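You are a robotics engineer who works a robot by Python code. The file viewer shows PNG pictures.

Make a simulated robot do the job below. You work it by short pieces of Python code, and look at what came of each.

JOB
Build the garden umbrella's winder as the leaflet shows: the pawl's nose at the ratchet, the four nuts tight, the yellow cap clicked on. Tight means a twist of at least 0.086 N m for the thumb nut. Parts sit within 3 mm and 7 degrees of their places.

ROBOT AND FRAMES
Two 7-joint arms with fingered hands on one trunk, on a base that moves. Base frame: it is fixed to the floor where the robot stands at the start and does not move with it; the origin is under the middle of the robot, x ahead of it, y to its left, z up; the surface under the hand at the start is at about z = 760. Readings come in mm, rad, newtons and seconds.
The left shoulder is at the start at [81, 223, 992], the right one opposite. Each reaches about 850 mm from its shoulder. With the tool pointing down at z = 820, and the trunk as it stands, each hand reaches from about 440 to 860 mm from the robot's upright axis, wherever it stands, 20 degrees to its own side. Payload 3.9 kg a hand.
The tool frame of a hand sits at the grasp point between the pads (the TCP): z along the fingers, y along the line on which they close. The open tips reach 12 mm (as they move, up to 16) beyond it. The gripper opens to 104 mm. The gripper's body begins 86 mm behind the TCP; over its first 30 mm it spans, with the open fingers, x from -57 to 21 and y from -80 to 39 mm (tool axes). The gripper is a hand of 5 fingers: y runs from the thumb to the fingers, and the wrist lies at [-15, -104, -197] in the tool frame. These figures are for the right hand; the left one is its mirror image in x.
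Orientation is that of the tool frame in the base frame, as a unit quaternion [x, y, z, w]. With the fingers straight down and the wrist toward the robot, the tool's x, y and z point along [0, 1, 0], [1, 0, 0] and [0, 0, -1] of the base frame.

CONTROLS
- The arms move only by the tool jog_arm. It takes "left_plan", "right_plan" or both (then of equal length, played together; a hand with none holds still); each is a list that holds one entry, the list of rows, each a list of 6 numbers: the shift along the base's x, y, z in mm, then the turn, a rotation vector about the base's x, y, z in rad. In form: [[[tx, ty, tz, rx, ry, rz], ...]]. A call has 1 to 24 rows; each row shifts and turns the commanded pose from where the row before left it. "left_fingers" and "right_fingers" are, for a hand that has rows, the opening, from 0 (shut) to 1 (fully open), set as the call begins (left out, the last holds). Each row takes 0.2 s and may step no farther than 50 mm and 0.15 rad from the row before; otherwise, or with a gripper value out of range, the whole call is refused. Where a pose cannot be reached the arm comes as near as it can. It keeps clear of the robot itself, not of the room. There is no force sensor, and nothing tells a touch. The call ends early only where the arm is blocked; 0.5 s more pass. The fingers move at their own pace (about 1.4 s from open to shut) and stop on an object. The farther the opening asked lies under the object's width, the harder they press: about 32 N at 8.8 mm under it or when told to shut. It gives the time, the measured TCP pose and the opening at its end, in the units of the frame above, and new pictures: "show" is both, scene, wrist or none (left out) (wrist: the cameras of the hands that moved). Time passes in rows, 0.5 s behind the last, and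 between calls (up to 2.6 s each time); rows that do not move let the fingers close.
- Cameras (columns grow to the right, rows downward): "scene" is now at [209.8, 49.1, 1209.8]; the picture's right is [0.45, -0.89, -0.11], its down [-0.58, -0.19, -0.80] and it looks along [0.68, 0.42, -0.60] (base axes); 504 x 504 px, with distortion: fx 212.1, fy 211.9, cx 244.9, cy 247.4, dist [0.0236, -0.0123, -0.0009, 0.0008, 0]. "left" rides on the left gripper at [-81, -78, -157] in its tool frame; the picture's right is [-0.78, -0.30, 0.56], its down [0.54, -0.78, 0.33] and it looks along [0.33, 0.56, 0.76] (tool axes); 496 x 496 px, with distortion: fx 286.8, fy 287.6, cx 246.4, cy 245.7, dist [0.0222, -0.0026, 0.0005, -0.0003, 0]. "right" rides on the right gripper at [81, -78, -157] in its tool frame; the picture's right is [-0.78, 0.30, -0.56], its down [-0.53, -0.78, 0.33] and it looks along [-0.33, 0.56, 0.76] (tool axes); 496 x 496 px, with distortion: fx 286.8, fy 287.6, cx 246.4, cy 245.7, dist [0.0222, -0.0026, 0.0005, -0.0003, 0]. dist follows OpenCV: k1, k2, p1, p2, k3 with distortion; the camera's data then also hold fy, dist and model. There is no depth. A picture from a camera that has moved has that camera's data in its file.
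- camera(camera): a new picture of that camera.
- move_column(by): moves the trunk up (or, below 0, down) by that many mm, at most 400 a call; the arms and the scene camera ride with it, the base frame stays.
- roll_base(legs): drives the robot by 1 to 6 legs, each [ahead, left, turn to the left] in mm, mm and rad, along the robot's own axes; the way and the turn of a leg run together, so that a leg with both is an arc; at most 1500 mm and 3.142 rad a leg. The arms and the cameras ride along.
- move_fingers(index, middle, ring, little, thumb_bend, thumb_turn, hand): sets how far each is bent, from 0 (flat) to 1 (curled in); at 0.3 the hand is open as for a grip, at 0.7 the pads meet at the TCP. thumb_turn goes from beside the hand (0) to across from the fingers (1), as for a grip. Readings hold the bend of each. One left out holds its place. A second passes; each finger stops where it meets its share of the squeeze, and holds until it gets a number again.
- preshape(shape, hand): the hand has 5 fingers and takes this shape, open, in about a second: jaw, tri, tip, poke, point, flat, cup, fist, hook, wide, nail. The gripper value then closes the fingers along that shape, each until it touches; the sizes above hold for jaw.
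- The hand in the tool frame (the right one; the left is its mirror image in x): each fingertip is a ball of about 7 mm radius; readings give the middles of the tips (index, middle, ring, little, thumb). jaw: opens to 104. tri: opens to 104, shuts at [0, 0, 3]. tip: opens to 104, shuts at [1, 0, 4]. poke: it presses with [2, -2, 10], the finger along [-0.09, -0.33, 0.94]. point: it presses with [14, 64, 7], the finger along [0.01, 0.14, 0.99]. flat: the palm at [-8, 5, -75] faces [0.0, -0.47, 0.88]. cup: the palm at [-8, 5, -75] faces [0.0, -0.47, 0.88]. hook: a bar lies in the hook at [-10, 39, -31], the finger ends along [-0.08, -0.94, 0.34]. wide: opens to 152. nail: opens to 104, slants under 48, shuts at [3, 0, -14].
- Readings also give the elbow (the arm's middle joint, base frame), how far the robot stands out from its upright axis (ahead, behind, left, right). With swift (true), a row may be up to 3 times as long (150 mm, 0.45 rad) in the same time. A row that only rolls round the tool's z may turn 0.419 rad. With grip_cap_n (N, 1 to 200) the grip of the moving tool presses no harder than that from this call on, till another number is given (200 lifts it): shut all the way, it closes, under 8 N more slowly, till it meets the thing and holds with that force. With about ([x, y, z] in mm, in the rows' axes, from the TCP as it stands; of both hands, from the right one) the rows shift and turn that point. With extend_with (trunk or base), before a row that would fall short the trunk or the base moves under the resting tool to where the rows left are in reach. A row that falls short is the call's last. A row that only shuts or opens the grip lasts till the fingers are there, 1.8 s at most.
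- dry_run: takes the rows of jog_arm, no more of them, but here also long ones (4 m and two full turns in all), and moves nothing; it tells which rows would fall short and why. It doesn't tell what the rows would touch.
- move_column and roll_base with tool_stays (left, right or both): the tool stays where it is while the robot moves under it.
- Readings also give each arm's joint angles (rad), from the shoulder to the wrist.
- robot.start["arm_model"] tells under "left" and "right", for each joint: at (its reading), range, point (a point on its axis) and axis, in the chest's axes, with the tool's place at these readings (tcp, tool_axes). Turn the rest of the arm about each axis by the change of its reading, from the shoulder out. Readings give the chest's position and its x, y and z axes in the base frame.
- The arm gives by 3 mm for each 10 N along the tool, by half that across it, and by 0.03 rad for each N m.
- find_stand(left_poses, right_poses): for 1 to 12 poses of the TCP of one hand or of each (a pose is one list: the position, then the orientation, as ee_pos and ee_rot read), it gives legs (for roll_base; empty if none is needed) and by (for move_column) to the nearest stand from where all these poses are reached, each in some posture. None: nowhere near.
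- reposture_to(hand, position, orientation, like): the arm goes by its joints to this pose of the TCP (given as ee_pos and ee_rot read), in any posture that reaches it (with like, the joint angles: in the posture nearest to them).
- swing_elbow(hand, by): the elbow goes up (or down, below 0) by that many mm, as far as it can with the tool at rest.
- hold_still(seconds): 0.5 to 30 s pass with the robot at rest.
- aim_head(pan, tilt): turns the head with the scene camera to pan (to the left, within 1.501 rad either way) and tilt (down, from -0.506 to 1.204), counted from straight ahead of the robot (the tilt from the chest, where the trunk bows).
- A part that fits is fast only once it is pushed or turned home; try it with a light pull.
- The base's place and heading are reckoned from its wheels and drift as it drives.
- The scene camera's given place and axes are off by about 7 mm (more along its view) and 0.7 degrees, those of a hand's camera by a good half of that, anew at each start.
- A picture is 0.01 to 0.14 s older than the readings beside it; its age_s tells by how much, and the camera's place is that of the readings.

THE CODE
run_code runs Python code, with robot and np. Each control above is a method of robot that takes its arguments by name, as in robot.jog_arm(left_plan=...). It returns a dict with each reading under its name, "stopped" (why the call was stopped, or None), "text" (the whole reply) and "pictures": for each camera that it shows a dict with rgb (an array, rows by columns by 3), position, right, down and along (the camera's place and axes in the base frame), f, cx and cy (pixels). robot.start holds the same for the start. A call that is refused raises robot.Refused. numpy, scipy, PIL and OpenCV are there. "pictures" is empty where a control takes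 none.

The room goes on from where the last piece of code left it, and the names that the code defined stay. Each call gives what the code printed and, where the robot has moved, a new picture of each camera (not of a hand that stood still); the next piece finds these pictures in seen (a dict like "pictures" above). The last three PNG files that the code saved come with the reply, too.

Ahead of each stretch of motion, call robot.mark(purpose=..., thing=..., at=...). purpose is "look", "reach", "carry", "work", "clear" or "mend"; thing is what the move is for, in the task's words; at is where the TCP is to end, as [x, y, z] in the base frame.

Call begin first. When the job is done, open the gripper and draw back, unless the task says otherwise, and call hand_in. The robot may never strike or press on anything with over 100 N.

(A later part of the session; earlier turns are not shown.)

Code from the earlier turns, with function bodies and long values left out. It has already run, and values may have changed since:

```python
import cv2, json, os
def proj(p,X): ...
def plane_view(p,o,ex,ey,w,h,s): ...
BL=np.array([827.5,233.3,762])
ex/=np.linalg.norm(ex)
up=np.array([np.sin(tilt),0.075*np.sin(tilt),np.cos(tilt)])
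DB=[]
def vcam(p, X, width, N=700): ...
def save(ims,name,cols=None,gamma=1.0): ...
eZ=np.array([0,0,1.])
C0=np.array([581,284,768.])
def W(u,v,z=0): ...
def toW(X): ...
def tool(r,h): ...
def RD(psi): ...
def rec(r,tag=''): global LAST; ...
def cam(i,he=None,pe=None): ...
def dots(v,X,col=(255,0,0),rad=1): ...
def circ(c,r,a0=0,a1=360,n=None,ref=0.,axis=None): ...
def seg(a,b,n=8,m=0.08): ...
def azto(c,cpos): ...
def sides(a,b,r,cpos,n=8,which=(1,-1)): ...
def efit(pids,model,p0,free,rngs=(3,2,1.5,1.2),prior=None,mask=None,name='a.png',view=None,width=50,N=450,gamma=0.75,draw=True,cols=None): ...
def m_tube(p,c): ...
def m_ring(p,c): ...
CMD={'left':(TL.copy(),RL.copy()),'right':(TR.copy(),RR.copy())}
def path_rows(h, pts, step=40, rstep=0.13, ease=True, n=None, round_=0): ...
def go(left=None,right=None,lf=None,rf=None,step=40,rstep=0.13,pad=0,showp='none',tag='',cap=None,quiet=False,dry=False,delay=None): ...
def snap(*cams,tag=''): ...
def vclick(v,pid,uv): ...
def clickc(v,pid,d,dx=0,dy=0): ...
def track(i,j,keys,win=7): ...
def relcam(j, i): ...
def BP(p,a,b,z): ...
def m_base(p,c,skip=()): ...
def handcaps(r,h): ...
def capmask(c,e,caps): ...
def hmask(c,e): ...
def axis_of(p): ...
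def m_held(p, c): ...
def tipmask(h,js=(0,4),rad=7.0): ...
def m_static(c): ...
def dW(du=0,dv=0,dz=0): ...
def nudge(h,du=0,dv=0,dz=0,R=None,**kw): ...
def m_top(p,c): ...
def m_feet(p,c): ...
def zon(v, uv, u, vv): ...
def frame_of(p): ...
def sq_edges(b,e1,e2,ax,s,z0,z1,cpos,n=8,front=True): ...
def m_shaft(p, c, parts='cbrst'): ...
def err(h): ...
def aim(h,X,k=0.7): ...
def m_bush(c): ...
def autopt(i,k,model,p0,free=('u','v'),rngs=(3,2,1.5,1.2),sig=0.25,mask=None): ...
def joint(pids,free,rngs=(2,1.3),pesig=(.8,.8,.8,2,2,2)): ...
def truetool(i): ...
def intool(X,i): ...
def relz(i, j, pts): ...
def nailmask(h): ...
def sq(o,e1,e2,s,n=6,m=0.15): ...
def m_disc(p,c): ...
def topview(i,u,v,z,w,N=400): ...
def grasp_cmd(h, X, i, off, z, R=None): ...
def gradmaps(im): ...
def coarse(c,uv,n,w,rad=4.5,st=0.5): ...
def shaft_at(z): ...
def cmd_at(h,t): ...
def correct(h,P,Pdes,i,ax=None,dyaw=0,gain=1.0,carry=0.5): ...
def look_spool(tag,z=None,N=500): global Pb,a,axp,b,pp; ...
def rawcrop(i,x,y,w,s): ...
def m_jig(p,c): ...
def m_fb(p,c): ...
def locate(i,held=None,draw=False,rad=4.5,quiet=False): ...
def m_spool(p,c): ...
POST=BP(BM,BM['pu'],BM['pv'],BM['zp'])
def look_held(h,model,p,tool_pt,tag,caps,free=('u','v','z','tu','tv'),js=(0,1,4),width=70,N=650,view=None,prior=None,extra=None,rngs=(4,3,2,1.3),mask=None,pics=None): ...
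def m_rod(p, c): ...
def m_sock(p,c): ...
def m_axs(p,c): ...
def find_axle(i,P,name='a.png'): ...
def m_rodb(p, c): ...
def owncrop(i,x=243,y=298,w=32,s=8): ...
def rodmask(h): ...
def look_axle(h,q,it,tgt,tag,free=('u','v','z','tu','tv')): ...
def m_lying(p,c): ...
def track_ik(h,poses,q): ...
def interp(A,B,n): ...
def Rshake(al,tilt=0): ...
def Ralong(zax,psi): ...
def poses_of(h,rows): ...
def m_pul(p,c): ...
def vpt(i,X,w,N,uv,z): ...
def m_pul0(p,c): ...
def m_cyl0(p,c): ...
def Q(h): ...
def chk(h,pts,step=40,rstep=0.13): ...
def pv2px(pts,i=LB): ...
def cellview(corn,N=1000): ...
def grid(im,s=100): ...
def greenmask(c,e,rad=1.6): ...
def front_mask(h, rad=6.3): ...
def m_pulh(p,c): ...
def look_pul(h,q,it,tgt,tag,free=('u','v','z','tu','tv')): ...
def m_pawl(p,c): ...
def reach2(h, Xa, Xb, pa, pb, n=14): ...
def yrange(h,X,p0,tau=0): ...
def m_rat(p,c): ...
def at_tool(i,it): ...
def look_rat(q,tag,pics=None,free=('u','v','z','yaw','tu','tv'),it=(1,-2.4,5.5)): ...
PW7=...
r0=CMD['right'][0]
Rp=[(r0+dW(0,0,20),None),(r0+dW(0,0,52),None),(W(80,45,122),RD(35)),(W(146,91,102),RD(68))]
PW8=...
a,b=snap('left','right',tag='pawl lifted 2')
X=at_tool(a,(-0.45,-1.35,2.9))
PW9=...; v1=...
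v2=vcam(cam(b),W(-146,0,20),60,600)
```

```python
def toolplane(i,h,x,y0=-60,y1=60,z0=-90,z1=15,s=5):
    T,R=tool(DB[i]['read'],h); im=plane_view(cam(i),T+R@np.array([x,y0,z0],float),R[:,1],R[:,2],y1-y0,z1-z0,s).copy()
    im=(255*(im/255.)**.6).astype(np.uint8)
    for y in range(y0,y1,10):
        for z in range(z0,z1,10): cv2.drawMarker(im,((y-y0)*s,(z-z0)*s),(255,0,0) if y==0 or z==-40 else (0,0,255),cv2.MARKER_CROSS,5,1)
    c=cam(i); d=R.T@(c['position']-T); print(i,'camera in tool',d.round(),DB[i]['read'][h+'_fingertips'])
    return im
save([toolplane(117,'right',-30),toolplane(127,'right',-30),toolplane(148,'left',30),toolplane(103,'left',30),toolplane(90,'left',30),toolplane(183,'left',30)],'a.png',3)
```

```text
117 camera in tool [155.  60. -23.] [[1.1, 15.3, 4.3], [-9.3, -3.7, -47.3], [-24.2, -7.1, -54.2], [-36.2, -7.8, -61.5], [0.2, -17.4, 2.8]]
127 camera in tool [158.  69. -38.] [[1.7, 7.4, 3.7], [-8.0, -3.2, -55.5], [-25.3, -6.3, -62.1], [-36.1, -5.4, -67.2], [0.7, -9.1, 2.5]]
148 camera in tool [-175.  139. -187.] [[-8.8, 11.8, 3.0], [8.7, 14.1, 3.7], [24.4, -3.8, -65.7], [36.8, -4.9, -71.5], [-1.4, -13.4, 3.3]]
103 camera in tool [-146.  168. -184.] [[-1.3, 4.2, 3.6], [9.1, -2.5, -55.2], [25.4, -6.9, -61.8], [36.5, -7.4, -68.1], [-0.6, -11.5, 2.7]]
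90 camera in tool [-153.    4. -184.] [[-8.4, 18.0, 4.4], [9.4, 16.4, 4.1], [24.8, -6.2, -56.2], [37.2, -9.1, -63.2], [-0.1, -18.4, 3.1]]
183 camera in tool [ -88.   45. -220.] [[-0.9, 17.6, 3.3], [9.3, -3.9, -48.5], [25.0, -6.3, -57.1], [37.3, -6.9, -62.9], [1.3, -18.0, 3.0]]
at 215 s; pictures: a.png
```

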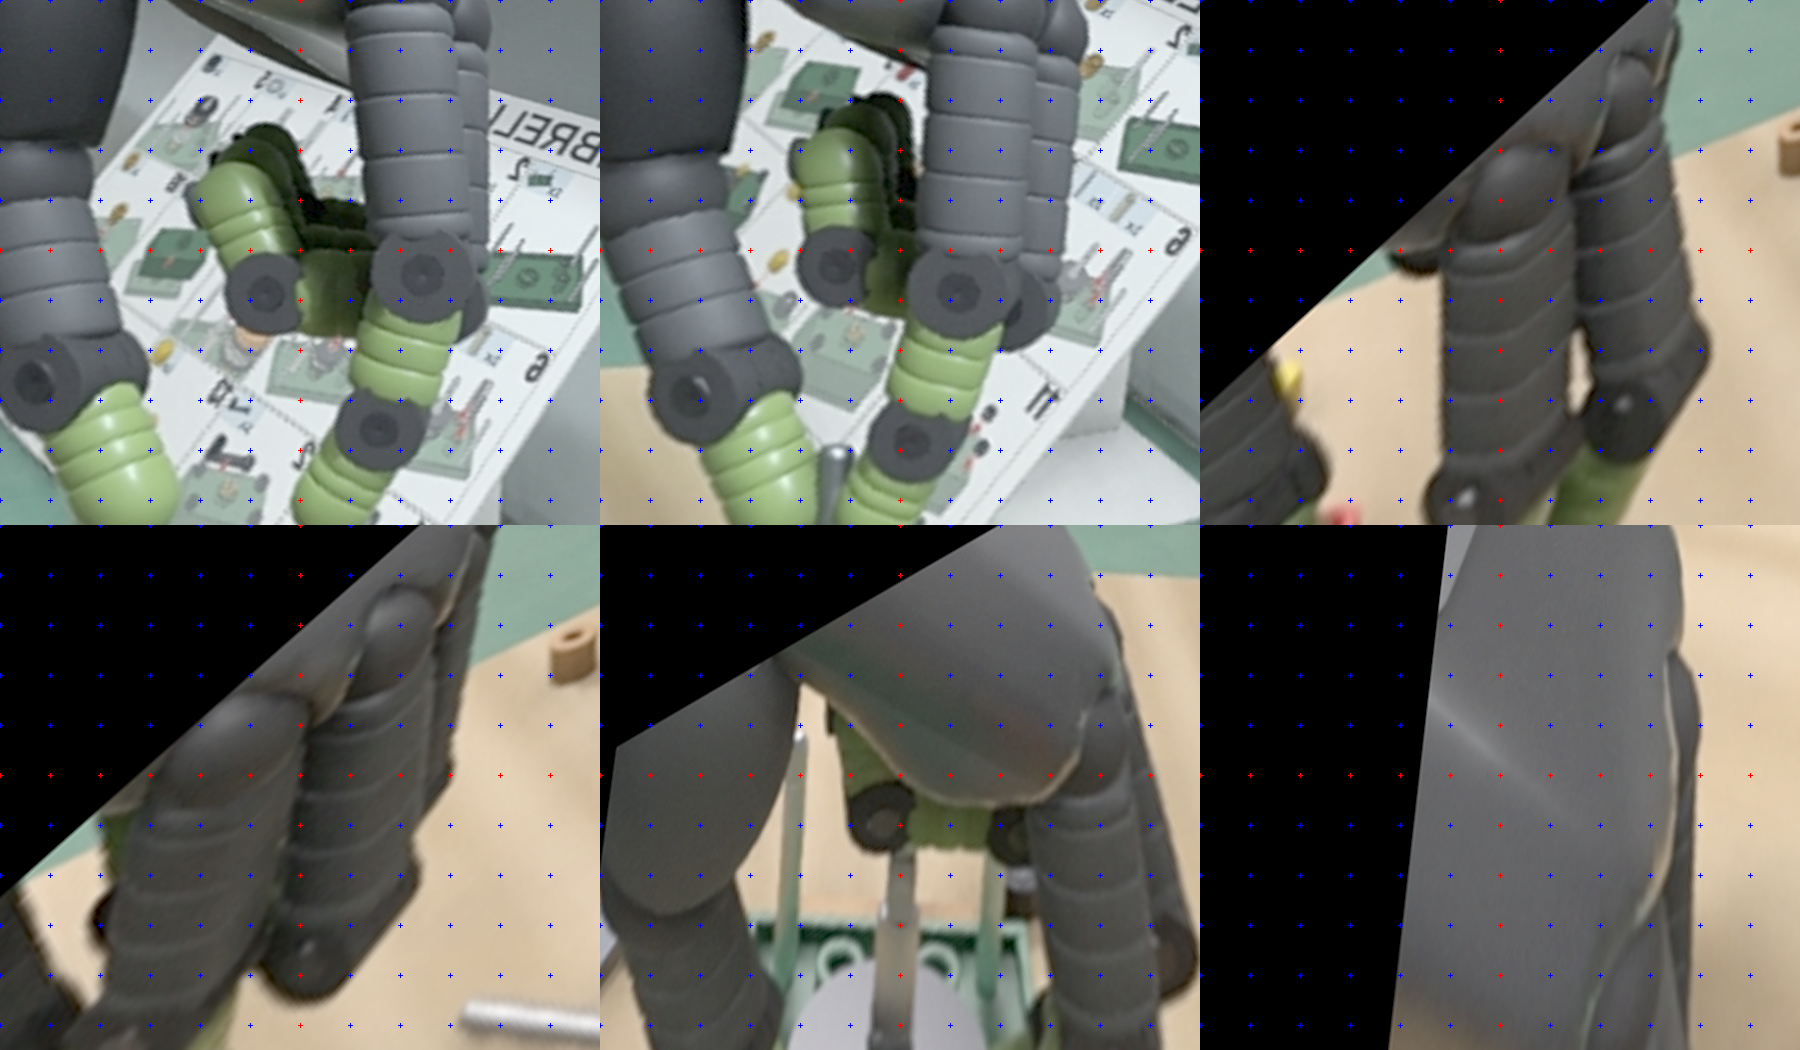

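```python
l0=CMD['left'][0]; psiP=-75.8+(141-71.5)
TL_=POST+dW(0,0,6.5+10.9)-RD(psiP)@np.array([-0.45,-1.2,0])+dW(-1.2,-1.0,-1.2)
Lp=[(l0+dW(3,0,30),None),(W(-95,-5,112),RD(-55)),(W(0,-10,126),RD(-17)),(np.r_[TL_[:2],C0[2]+118],RD(psiP)),(TL_+dW(0,0,14),None),(TL_,None)]
chk('left',Lp)
r=go(left=Lp,step=[15,26,28,18,14,7],rstep=0.11)
PAWC=[([0,-1,5],[0,-1,8],9),([0,-1,6],[18,12,6],5)]
def m_pawl2(p,c):
    L=m_pawl({k:v for k,v in p.items() if k!='bot'},c); o=W(p['u'],p['v'],p['z']); e1,e2,ax=frame_of(p); d=c['position']-o; ac=np.arctan2(d@e2,d@e1)
    t=ac+np.radians(np.linspace(-65,65,16)); t=t[np.abs((t+np.pi)%(2*np.pi)-np.pi)>0.7]
    if 'nb' not in p: return L
    t=np.radians(np.linspace(*p['nb'][c['cam']],14)); L.append(o-ax*p['h']+p['r']*(np.cos(t)[:,None]*e1+np.sin(t)[:,None]*e2)); return L
def look_pawl(q,tag,it=(-0.45,-1.2,3.2),free=('u','v','z','yaw','tu','tv'),pics=None):
    a,b=pics or snap('left','right',tag=tag)
    for i in (a,b): locate(i,('left',PAWC))
    X=at_tool(a,it); q=dict(q,u=X[0],v=X[1],z=X[2])
    q,vs=efit([a],m_pawl2,q,['u','v','yaw'],mask=front_mask('left'),rngs=(3,2,1.5),draw=False)
    q,vs=efit([a,b],m_pawl2,q,list(free),mask=front_mask('left'),rngs=(2,1.5,1.2),width=50,N=650,name=None,gamma=0.65,view=W(X[0]-4,X[1]+3,X[2]-5))
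    for v in vs: dots(v,np.vstack([circ(POST,3.5)]+sides(POST-dW(0,0,11),POST,4,v['position'],8)),(0,255,255))
    save(vs,'a.png'); T,R=truetool(a)
    print('guess',X.round(2),'bottom',toW(W(q['u'],q['v'],q['z'])-q['h']*axis_of(q)).round(2),'post',toW(POST).round(2),'in tool',intool(W(q['u'],q['v'],q['z']),a).round(1),'true-cmd',toW(C0+T-CMD['left'][0]).round(1))
    return q,a
PWa,own=look_pawl(dict(PW9,yaw=141,tu=0,tv=0,h=7.6,L=22.5,k=0.24,nb={'left':(135,215),'right':(160,270)}),'pawl over post')
```

```text
left 14 rows; end q [ 2.67 -0.11 -2.49  1.66  1.79 -0.56  1.47] margin [0.21 0.29 0.07 0.78 0.56 1.09 1.53]
left t 220.7 W [39.5 -8.3 78. ] psi -6.2 tilt 0.2 w 16.6 q [2.332, 0.155, -2.051, 1.646, 1.386, -1.025, 1.478] stopped None
   err(meas-cmd) uvz [2.9 1.4 2.3] rot mrad [3. 3. 1.] tips [[-1.6, 11.7, 3.2], [9.2, -2.6, -53.6], [-0.2, -14.2, 3.8]]
pic 188 left pawl over post
pic 189 right pawl over post
locate 188 left [-0.4  1.6 -0.4 -0.4 -1.4  1.3] n 195 score 0.78 med px 0.13
locate 189 right [-0.6 -0.3  0.6  0.4  1.9  2.2] n 172 score 0.64 med px 0.19
u=37.89(0.09) v=-9.47(0.10) yaw=140.80(0.49) | med res px 0.21
u=37.93(0.10) v=-9.44(0.07) z=74.47(0.16) yaw=141.27(0.30) tu=-1.69(0.80) tv=-2.53(1.10) | med res px 0.22
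guess [38.23 -9.76 74.42] bottom [38.15 -9.1  66.88] post [38.18 -9.94 59.49] in tool [-0.1 -0.9  3.2] true-cmd [1.3 1.2 1.9]
at 221 s; pictures: scene, left, a.png
```

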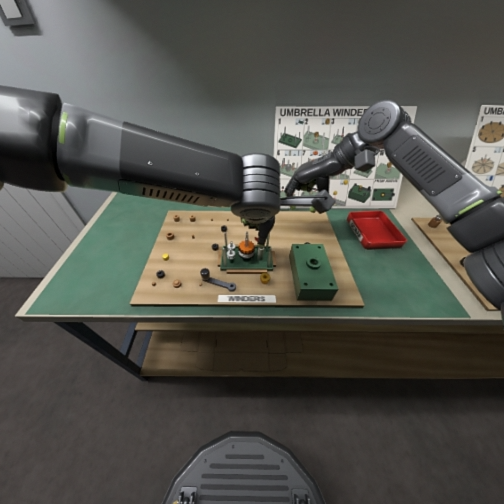

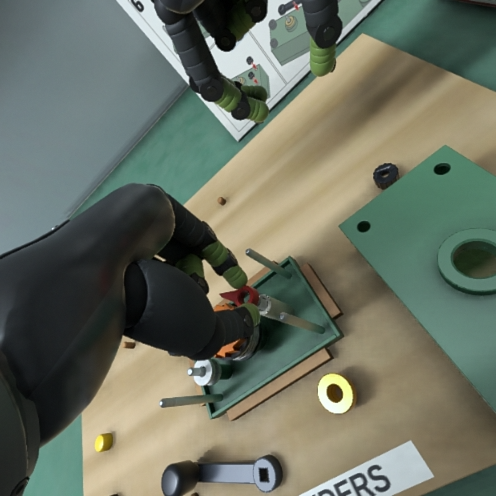

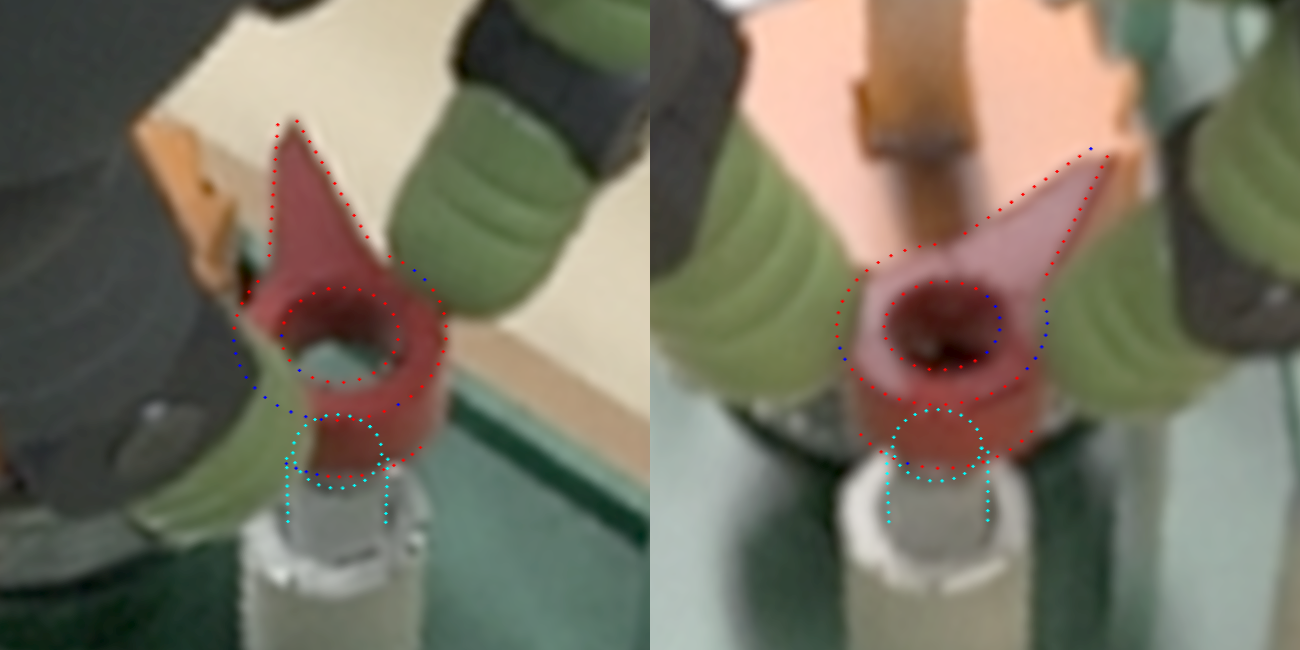

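```python
Pb_=W(PWa['u'],PWa['v'],PWa['z'])-PWa['h']*axis_of(PWa)
cm=correct('left',Pb_,POST+dW(0,0.1,1.0),own,ax=axis_of(PWa),dyaw=0.5,gain=0.6,carry=1.0)
r=go(left=[cm],step=3.5)
PWa,own=look_pawl(dict(PWa,tu=-0.7,tv=-1),'pawl at post',it=(-0.1,-0.9,3.2))
```

```text
left t 221.5 W [39.1 -8.5 70.2] psi -5.9 tilt 1.8 w 16.6 q [2.316, 0.143, -2.051, 1.623, 1.408, -1.038, 1.456] stopped None
   err(meas-cmd) uvz [2.2 1.6 0.9] rot mrad [ 1. -2. -2.] tips [[-1.6, 11.7, 3.2], [9.2, -2.6, -53.6], [-0.2, -14.2, 3.8]]
pic 190 left pawl at post
pic 191 right pawl at post
locate 190 left [-0.8  0.8  0.2 -0.2 -0.5  0.5] n 193 score 0.78 med px 0.14
locate 191 right [-0.7 -0.2  0.6 -0.2  1.5  1.7] n 137 score 0.68 med px 0.19
u=37.96(0.09) v=-10.41(0.11) yaw=140.11(0.46) | med res px 0.29
u=37.82(0.12) v=-10.20(0.08) z=66.62(0.20) yaw=140.80(0.36) tu=-0.94(0.95) tv=-6.03(1.03) | med res px 0.20
guess [ 38.17 -10.16  67.2 ] bottom [37.95 -9.4  59.06] post [38.18 -9.94 59.49] in tool [ 0.2 -1.   3.8] true-cmd [1.4 1.  1.1]
at 221 s; pictures: scene, left, a.png
```

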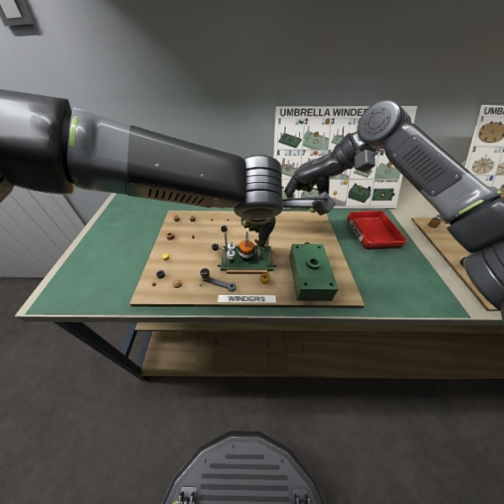

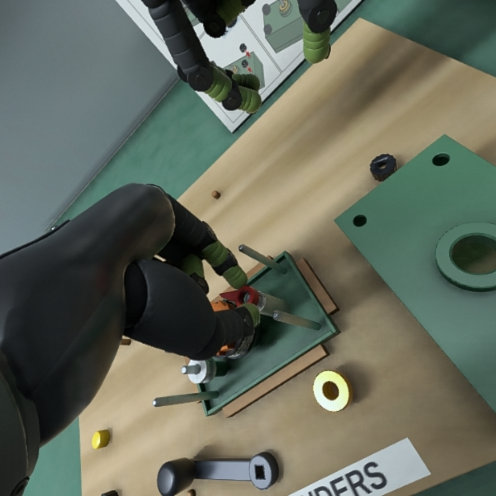

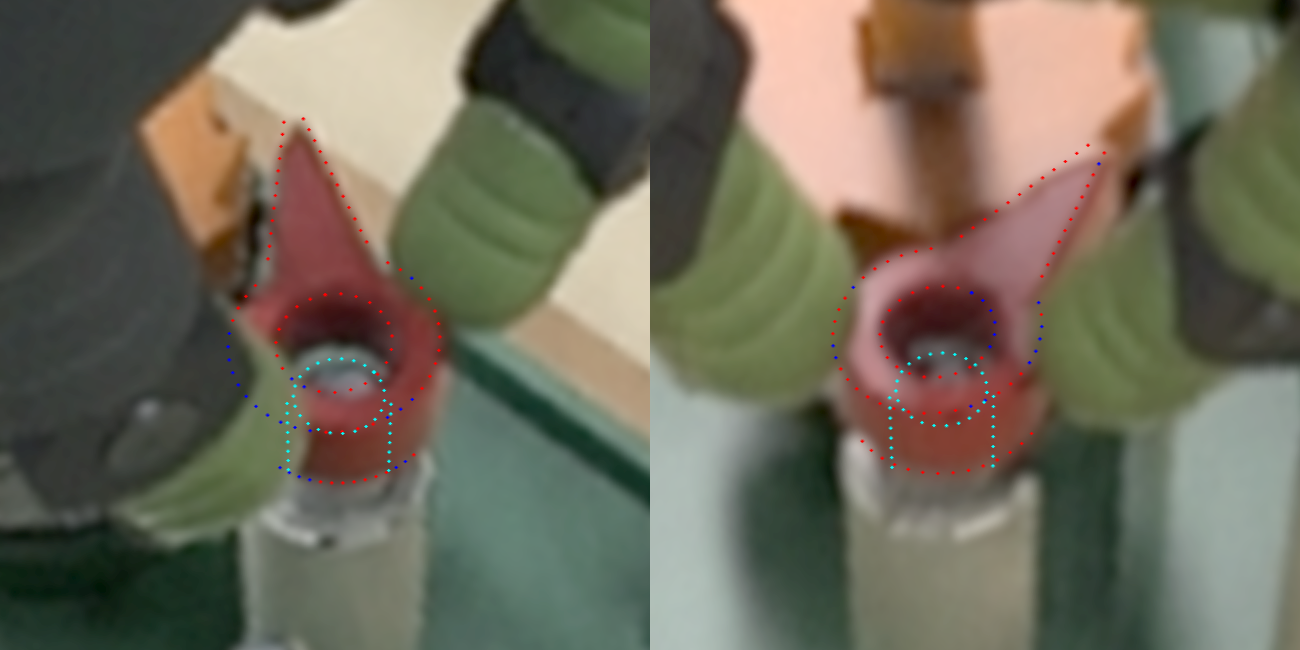

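```python
robot.mark(purpose='work',thing='the pawl',at=list((CMD['left'][0]+dW(0,0,-5.5)).round()))
r=nudge('left',0.1,-0.1,-5.5,step=2)
PWa,own=look_pawl(dict(PWa,tu=-0.7,tv=-3),'pawl on post',it=(0.1,-1,3.5))
```

```text
left t 222.3 W [37.  -9.6 65.3] psi -5.9 tilt 1.6 w 16.6 q [2.309, 0.145, -2.056, 1.628, 1.395, -1.033, 1.466] stopped None
   err(meas-cmd) uvz [0.1 0.7 1.5] rot mrad [ 1. -4. -2.] tips [[-1.6, 11.7, 3.2], [9.2, -2.6, -53.6], [-0.2, -14.2, 3.8]]
pic 192 left pawl on post
pic 193 right pawl on post
locate 192 left [ 0.3 -0.1  0.2  0.2  0.7 -0.4] n 185 score 0.79 med px 0.14
locate 193 right [-0.6 -0.3  0.6  0.2  1.9  1.9] n 133 score 0.71 med px 0.17
u=37.40(0.09) v=-10.65(0.13) yaw=143.18(0.58) | med res px 0.28
u=37.68(0.16) v=-10.47(0.12) z=62.32(0.23) yaw=141.71(0.35) tu=-8.77(0.98) tv=-0.55(1.25) | med res px 0.20
guess [ 36.86 -10.34  62.03] bottom [ 38.84 -10.4   54.81] post [38.18 -9.94 59.49] in tool [-0.7 -1.1  3.2] true-cmd [0.2 1.  1.7]
at 222 s; pictures: scene, left, a.png
```

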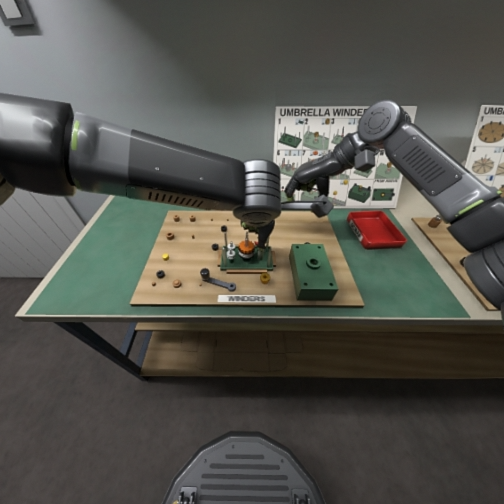

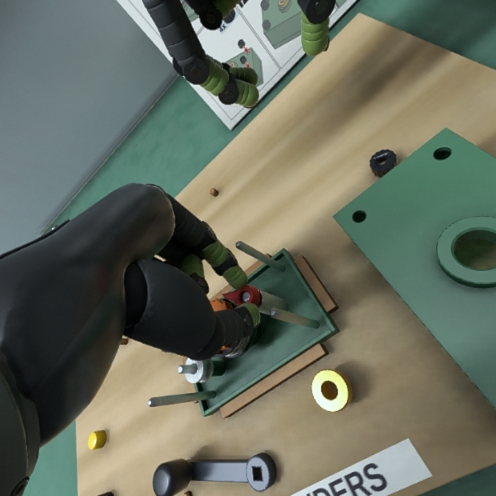

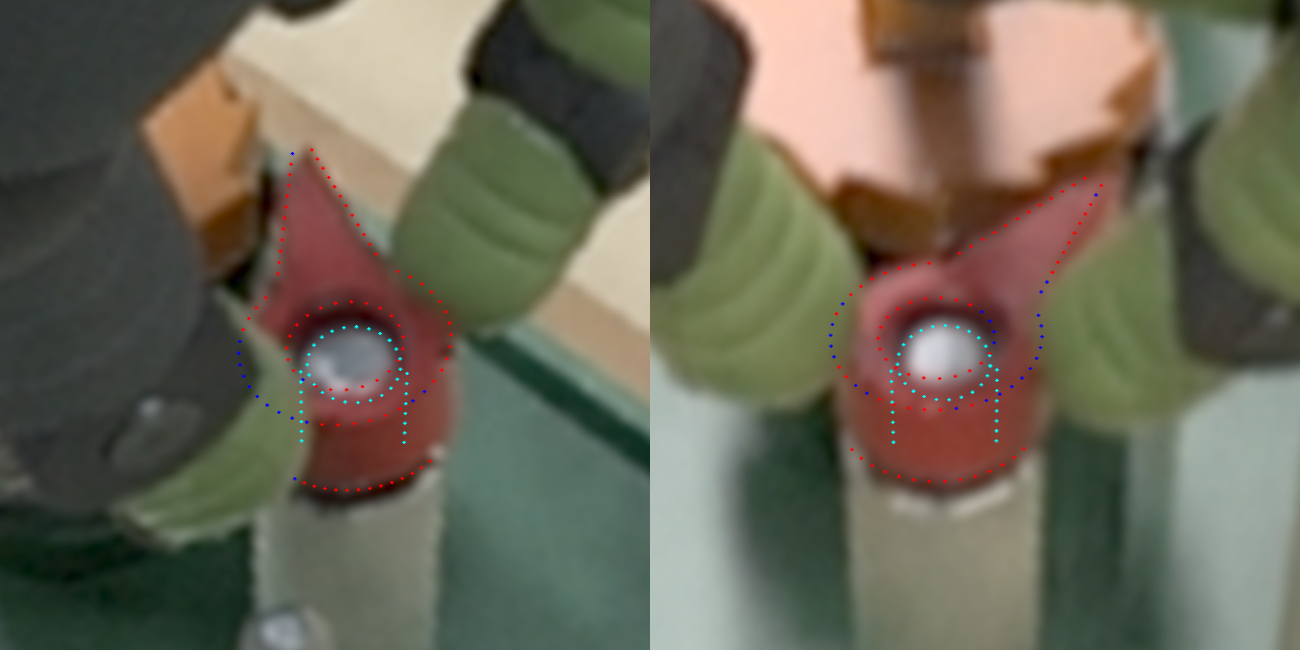

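```python
s_,=snap('scene',tag='room')
vs=[vcam(cam(193),W(10,-10,92),90,650),vcam(cam(s_),W(15,-10,85),140,650)]
dots(vs[0],circ(shaft_at(102),2.7)); dots(vs[1],circ(shaft_at(102),2.7))
save(vs,'a.png',gamma=0.55); print(LAST['left_fingertips'],intool(shaft_at(102),192))
```

```text
pic 194 scene room
[[-1.6, 11.7, 3.2], [9.2, -2.6, -53.6], [25.4, -6.4, -61.3], [36.8, -6.0, -66.0], [-0.2, -14.2, 3.8]] [ 35.52003195  -5.26981657 -35.80843178]
at 222 s; pictures: a.png
```

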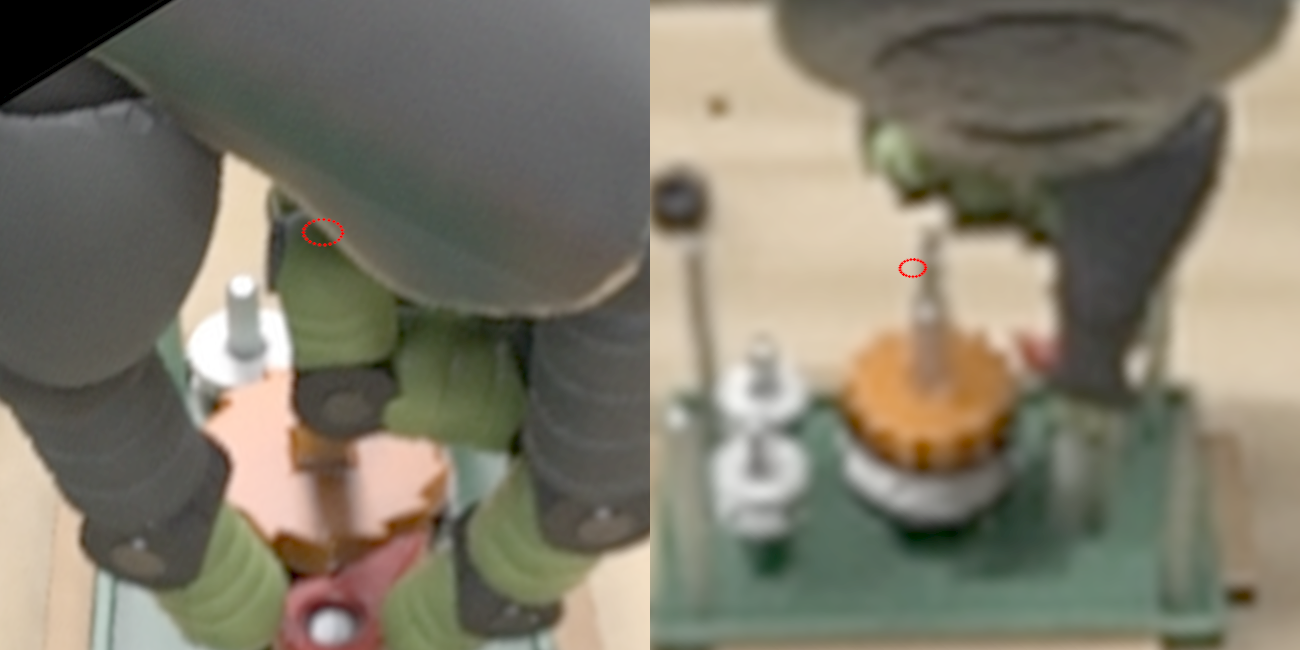

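```python
r=go(left=[(CMD['left'][0]+dW(1.0,0.3,-0.4),None),(CMD['left'][0]+dW(1.0,0.3,-2.4),None)],step=2)
PWa,own=look_pawl(dict(PWa,tu=-4,tv=-1),'pawl on post 2',it=(-0.2,-1,3.4))
```

```text
left t 223.0 W [38.3 -8.7 63. ] psi -5.9 tilt 1.6 w 16.6 q [2.304, 0.143, -2.058, 1.627, 1.388, -1.031, 1.471] stopped None
   err(meas-cmd) uvz [0.3 1.2 1.6] rot mrad [ 1. -4. -2.] tips [[-1.6, 11.7, 3.2], [9.2, -2.6, -53.6], [-0.2, -14.2, 3.8]]
pic 195 left pawl on post 2
pic 196 right pawl on post 2
locate 195 left [-0.6  0.3 -0.  -0.4  0.6 -0.3] n 189 score 0.78 med px 0.12
locate 196 right [-0.8 -0.2  0.5 -0.   1.9  1.7] n 124 score 0.70 med px 0.16
u=37.91(0.10) v=-10.40(0.11) yaw=140.34(0.48) | med res px 0.28
u=38.00(0.14) v=-10.45(0.08) z=59.76(0.20) yaw=141.00(0.37) tu=-5.29(0.92) tv=-3.94(1.11) | med res px 0.20
guess [ 37.89 -10.37  59.58] bottom [38.7  -9.93 52.21] post [38.18 -9.94 59.49] in tool [-0.3 -1.1  3.2] true-cmd [-0.1  0.7  1.6]
at 223 s; pictures: scene, a.png
```

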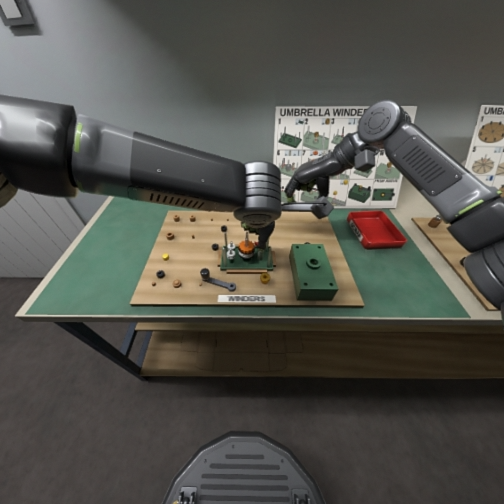

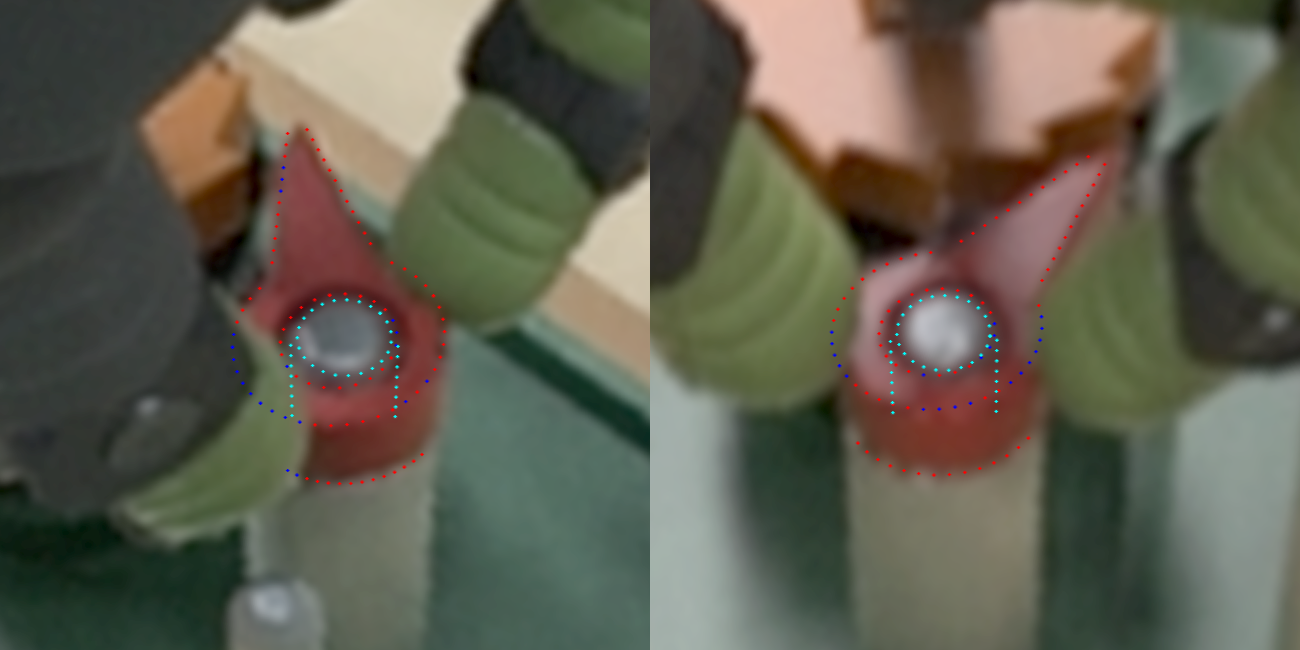

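```python
robot.mark(purpose='clear',thing='the pawl',at=list((CMD['left'][0]+dW(0,0,55)).round()))
r=go(left=[],lf=0.235,pad=2)
a,b=snap('left','right',tag='pawl released')
for i in (a,b): locate(i)
PWb,vs=efit([a,b],m_pawl2,dict(PWa,u=38.2,v=-9.9,z=56.5,tu=0,tv=0),['u','v','z','yaw','tu','tv'],mask=lambda c,e:front_mask('left')(c,e)*capmask(c,e,[(POST-dW(0,0,1),POST,3.8)]),rngs=(3,2,1.5,1.2),width=60,N=650,gamma=0.65)
```

```text
left t 224.4 W [38.2 -8.8 63.1] psi -5.9 tilt 1.6 w 25.7 q [2.304, 0.143, -2.058, 1.628, 1.389, -1.031, 1.471] stopped None
   err(meas-cmd) uvz [0.3 1.1 1.7] rot mrad [ 1. -4. -2.] tips [[0.4, 17.8, 3.6], [9.2, -3.9, -49.9], [-0.5, -20.2, 2.6]]
pic 197 left pawl released
pic 198 right pawl released
locate 197 left [-0.6  0.3 -0.1  0.4  0.5 -0.4] n 171 score 0.77 med px 0.11
locate 198 right [-0.7 -0.3  0.5  0.3  2.1  1.3] n 130 score 0.67 med px 0.17
u=38.19(0.11) v=-9.95(0.08) z=57.81(0.17) yaw=142.23(0.28) tu=4.17(0.91) tv=1.46(0.87) | med res px 0.21
at 224 s; pictures: scene, left, a.png
```

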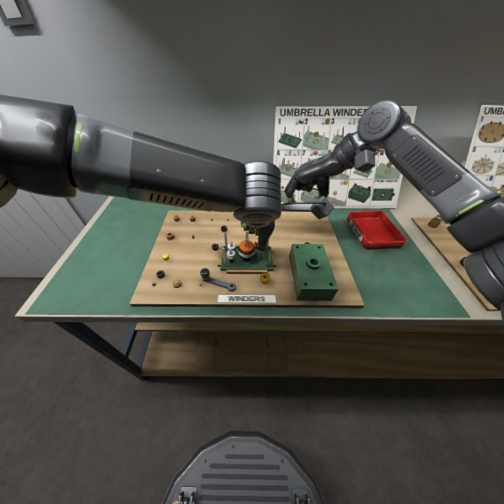

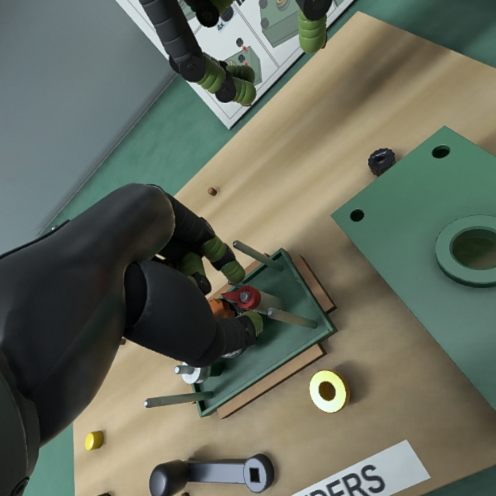

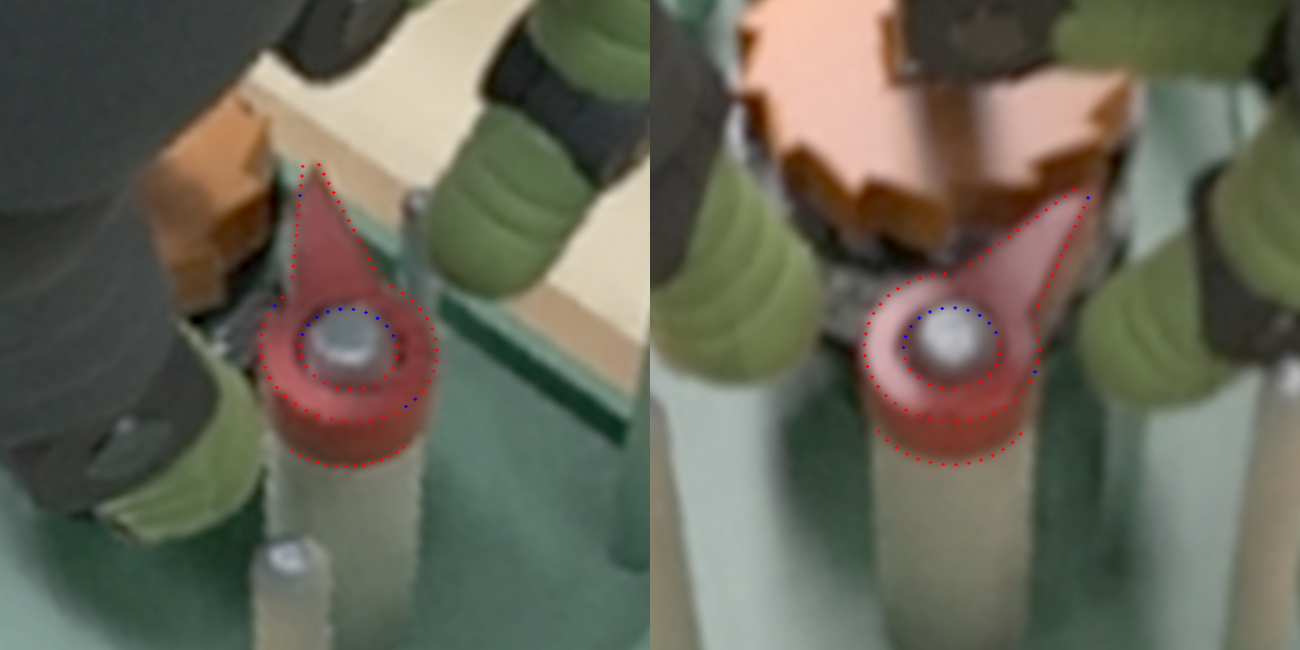

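```python
c9=cellview([(762,114),(1108,108),(1162,490),(808,506)],700); c12=cellview([(67,543),(443,525),(478,975),(88,1000)],700)
def L_(i,X,w,N=500,g=0.7):
    v=vcam(cam(i),X,w,N); v['rgb']=(255*(v['rgb']/255.)**g).astype(np.uint8); return v
save([c9,c12],'b.png')
CC=W(154,-63,30)
save([L_(i,CC,190) for i in (147,141,173,197,194,184)],'a.png',3)
im=plane_view(cam(4),BL+up*120+ex*230,ex,-up,200,120,6); save([im],'c.png')
```

```text
at 224 s; pictures: b.png, a.png, c.png
```

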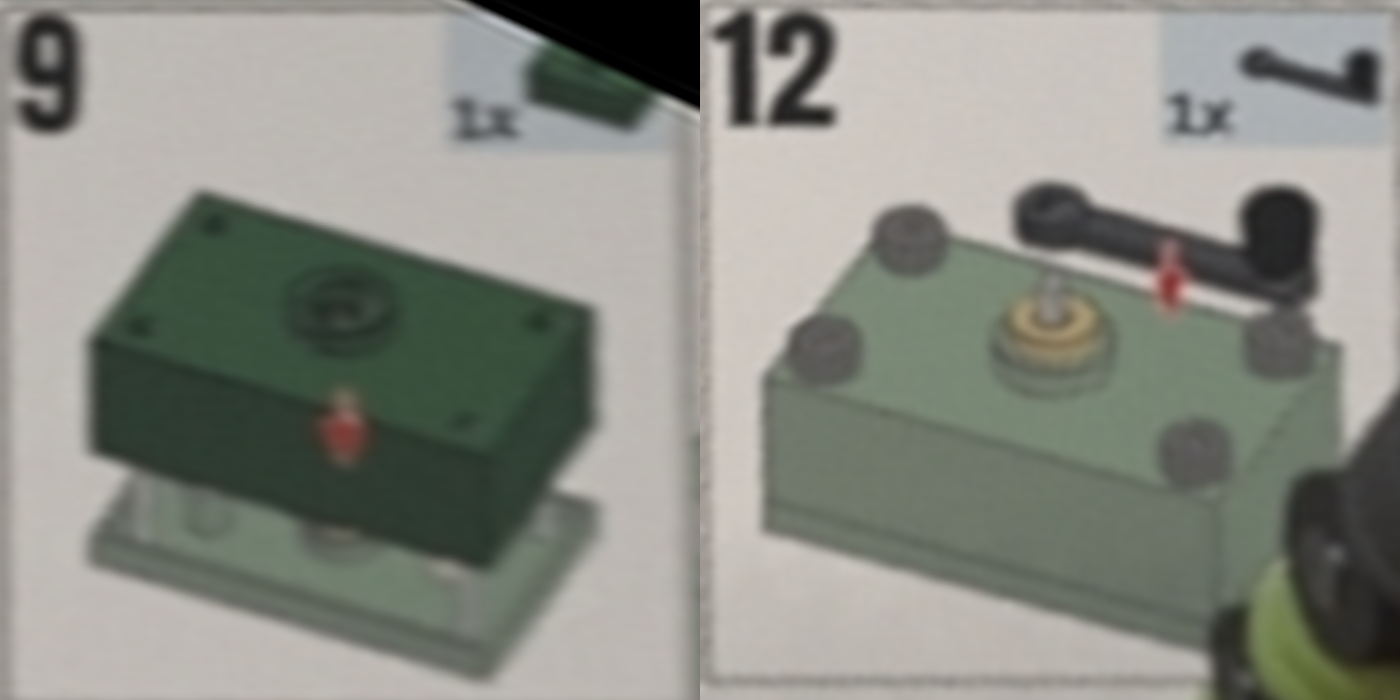

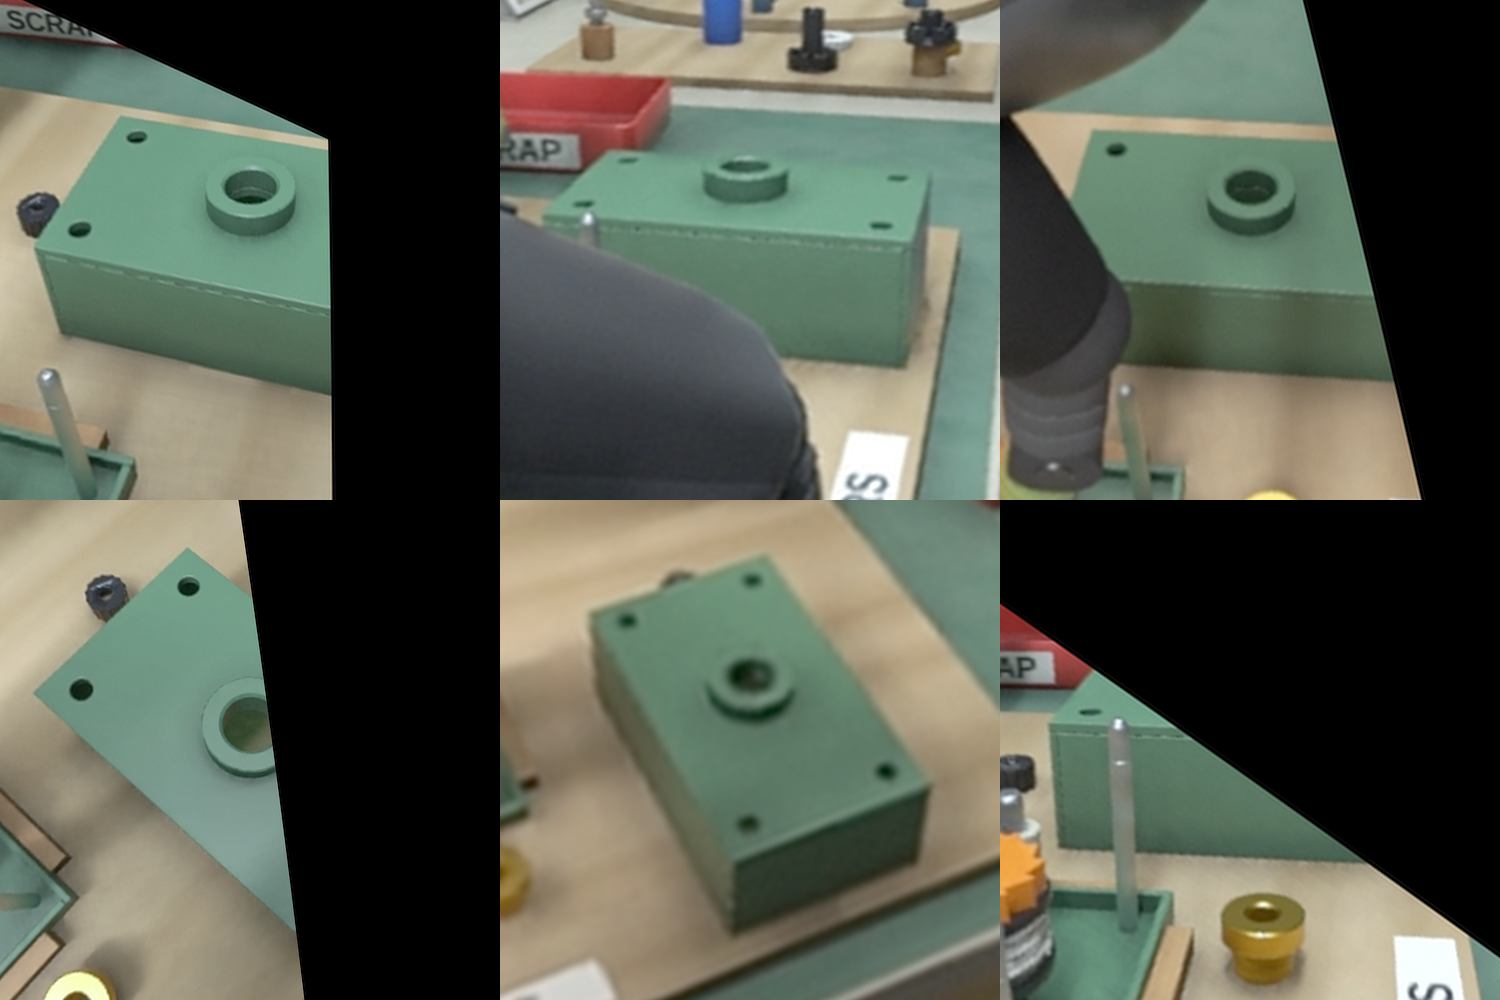

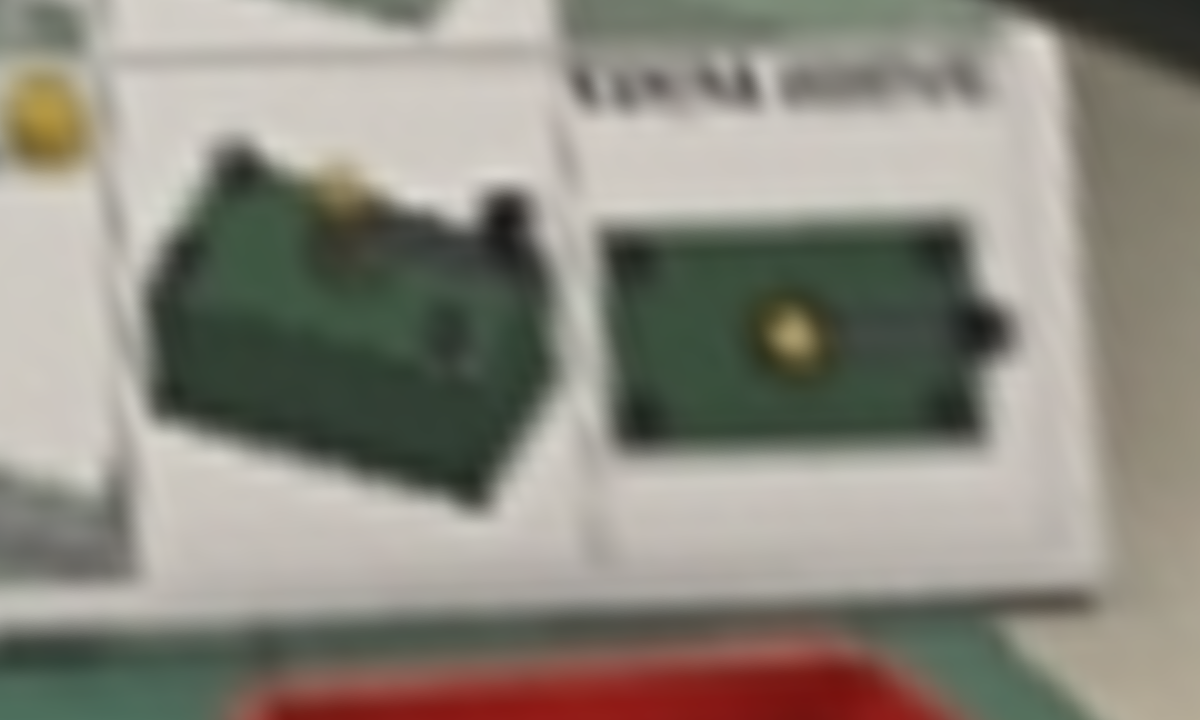

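```python
cand=[]
for i in range(3,len(DB)):
    c=cam(i); X=W(154,2.3,25); d=toW(c['position'])
    if d[1]>8 and (X-c['position'])@c['along']>0:
        uv=proj(c,X)[0]
        if 0<uv[0]<495 and 0<uv[1]<495: cand.append((i,d.round().tolist(),uv.round().tolist()))
print(cand)
def m_cov(p,c):
    o=W(p['u'],p['v'],p['z']); e1,e2,ax=frame_of(p); A,B=p['A']/2,p['B']/2; L=[]; d=c['position']-o; a=azto(o,c['position'])
    cn=[o+i*A*e1+j*B*e2 for i,j in ((1,1),(-1,1),(-1,-1),(1,-1))]; nr=[e2,-e1,-e2,e1]; parts=p.get('parts','thbw')
    vis=[(c['position']-cn[k])@nr[k]>0 for k in range(4)]
    for k in range(4):
        n=22 if k%2==0 else 13
        if 't' in parts: L.append(seg(cn[k],cn[(k+1)%4],n,0.04))
        if 'w' in parts:
            b_=seg(cn[k],cn[(k+1)%4],n,0.04)-ax*p['H']; L.append(b_ if p['vis'][c['id']][k] else b_[:2]+1e4*eZ*0+0*b_[:2]) if p['vis'][c['id']][k] else None
            if p['vis'][c['id']][k]!=p['vis'][c['id']][k-1]: L.append(seg(cn[k],cn[k]-ax*p['H'],8,0.1))
    if 'h' in parts:
        for i,j in ((1,1),(-1,1),(-1,-1),(1,-1)): L.append(circ(o+i*p['ha']*e1+j*p['hb']*e2,p['rh'],n=16,axis=ax))
    if 'b' in parts:
        ob=o+ax*p['hB']+p.get('ox',0)*e1+p.get('oy',0)*e2; L+=[circ(ob,p['rB'],n=32,axis=ax),circ(ob,p['riB'],n=24,axis=ax)]
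    return L
def covvis(p,ids):
    o=W(p['u'],p['v'],p['z']); e1,e2,ax=frame_of(p); out={}
    for i in ids:
        d=cam(i)['position']-o; out[i]=[d@e2>p['B']/2+8,-d@e1>p['A']/2+8,-d@e2>p['B']/2+8,d@e1>p['A']/2+8]
    return dict(p,vis=out)
inim=lambda c,e: ((e.min(1)>3)&(e.max(1)<492))*hmask(c,e)
ids=[147,151,173,197,195,198]
CV=covvis(dict(u=154.6,v=-63,z=52.5,yaw=90.7,A=131,B=77.5,H=47.3,ha=54,hb=27,rh=3.7,hB=8,rB=15,riB=9,ox=0,oy=0),ids)
CV,vs=efit(ids,m_cov,CV,['u','v','z','yaw','A','B','H','ha','hb','rh','hB','rB','riB','ox','oy'],mask=inim,rngs=(4,3,2,1.5),width=190,N=500,cols=3)
```

```text
[(42, [-215.0, 11.0, 230.0], [303.0, 30.0]), (100, [-168.0, 45.0, 212.0], [444.0, 155.0]), (101, [-168.0, 45.0, 212.0], [443.0, 155.0]), (163, [-233.0, 79.0, 197.0], [27.0, 434.0]), (169, [-232.0, 81.0, 185.0], [14.0, 434.0])]
u=154.62(0.07) v=-123.96(0.10) z=52.44(0.05) yaw=90.39(0.04) A=253.33(0.23) B=77.73(0.10) H=48.38(0.13) ha=114.89(0.11) hb=27.08(0.03) rh=4.02(0.02) hB=9.38(0.08) rB=15.56(0.03) riB=9.18(0.03) ox=60.79(0.11) oy=0.01(0.07) | med res px 0.15
at 224 s; pictures: a.png
```

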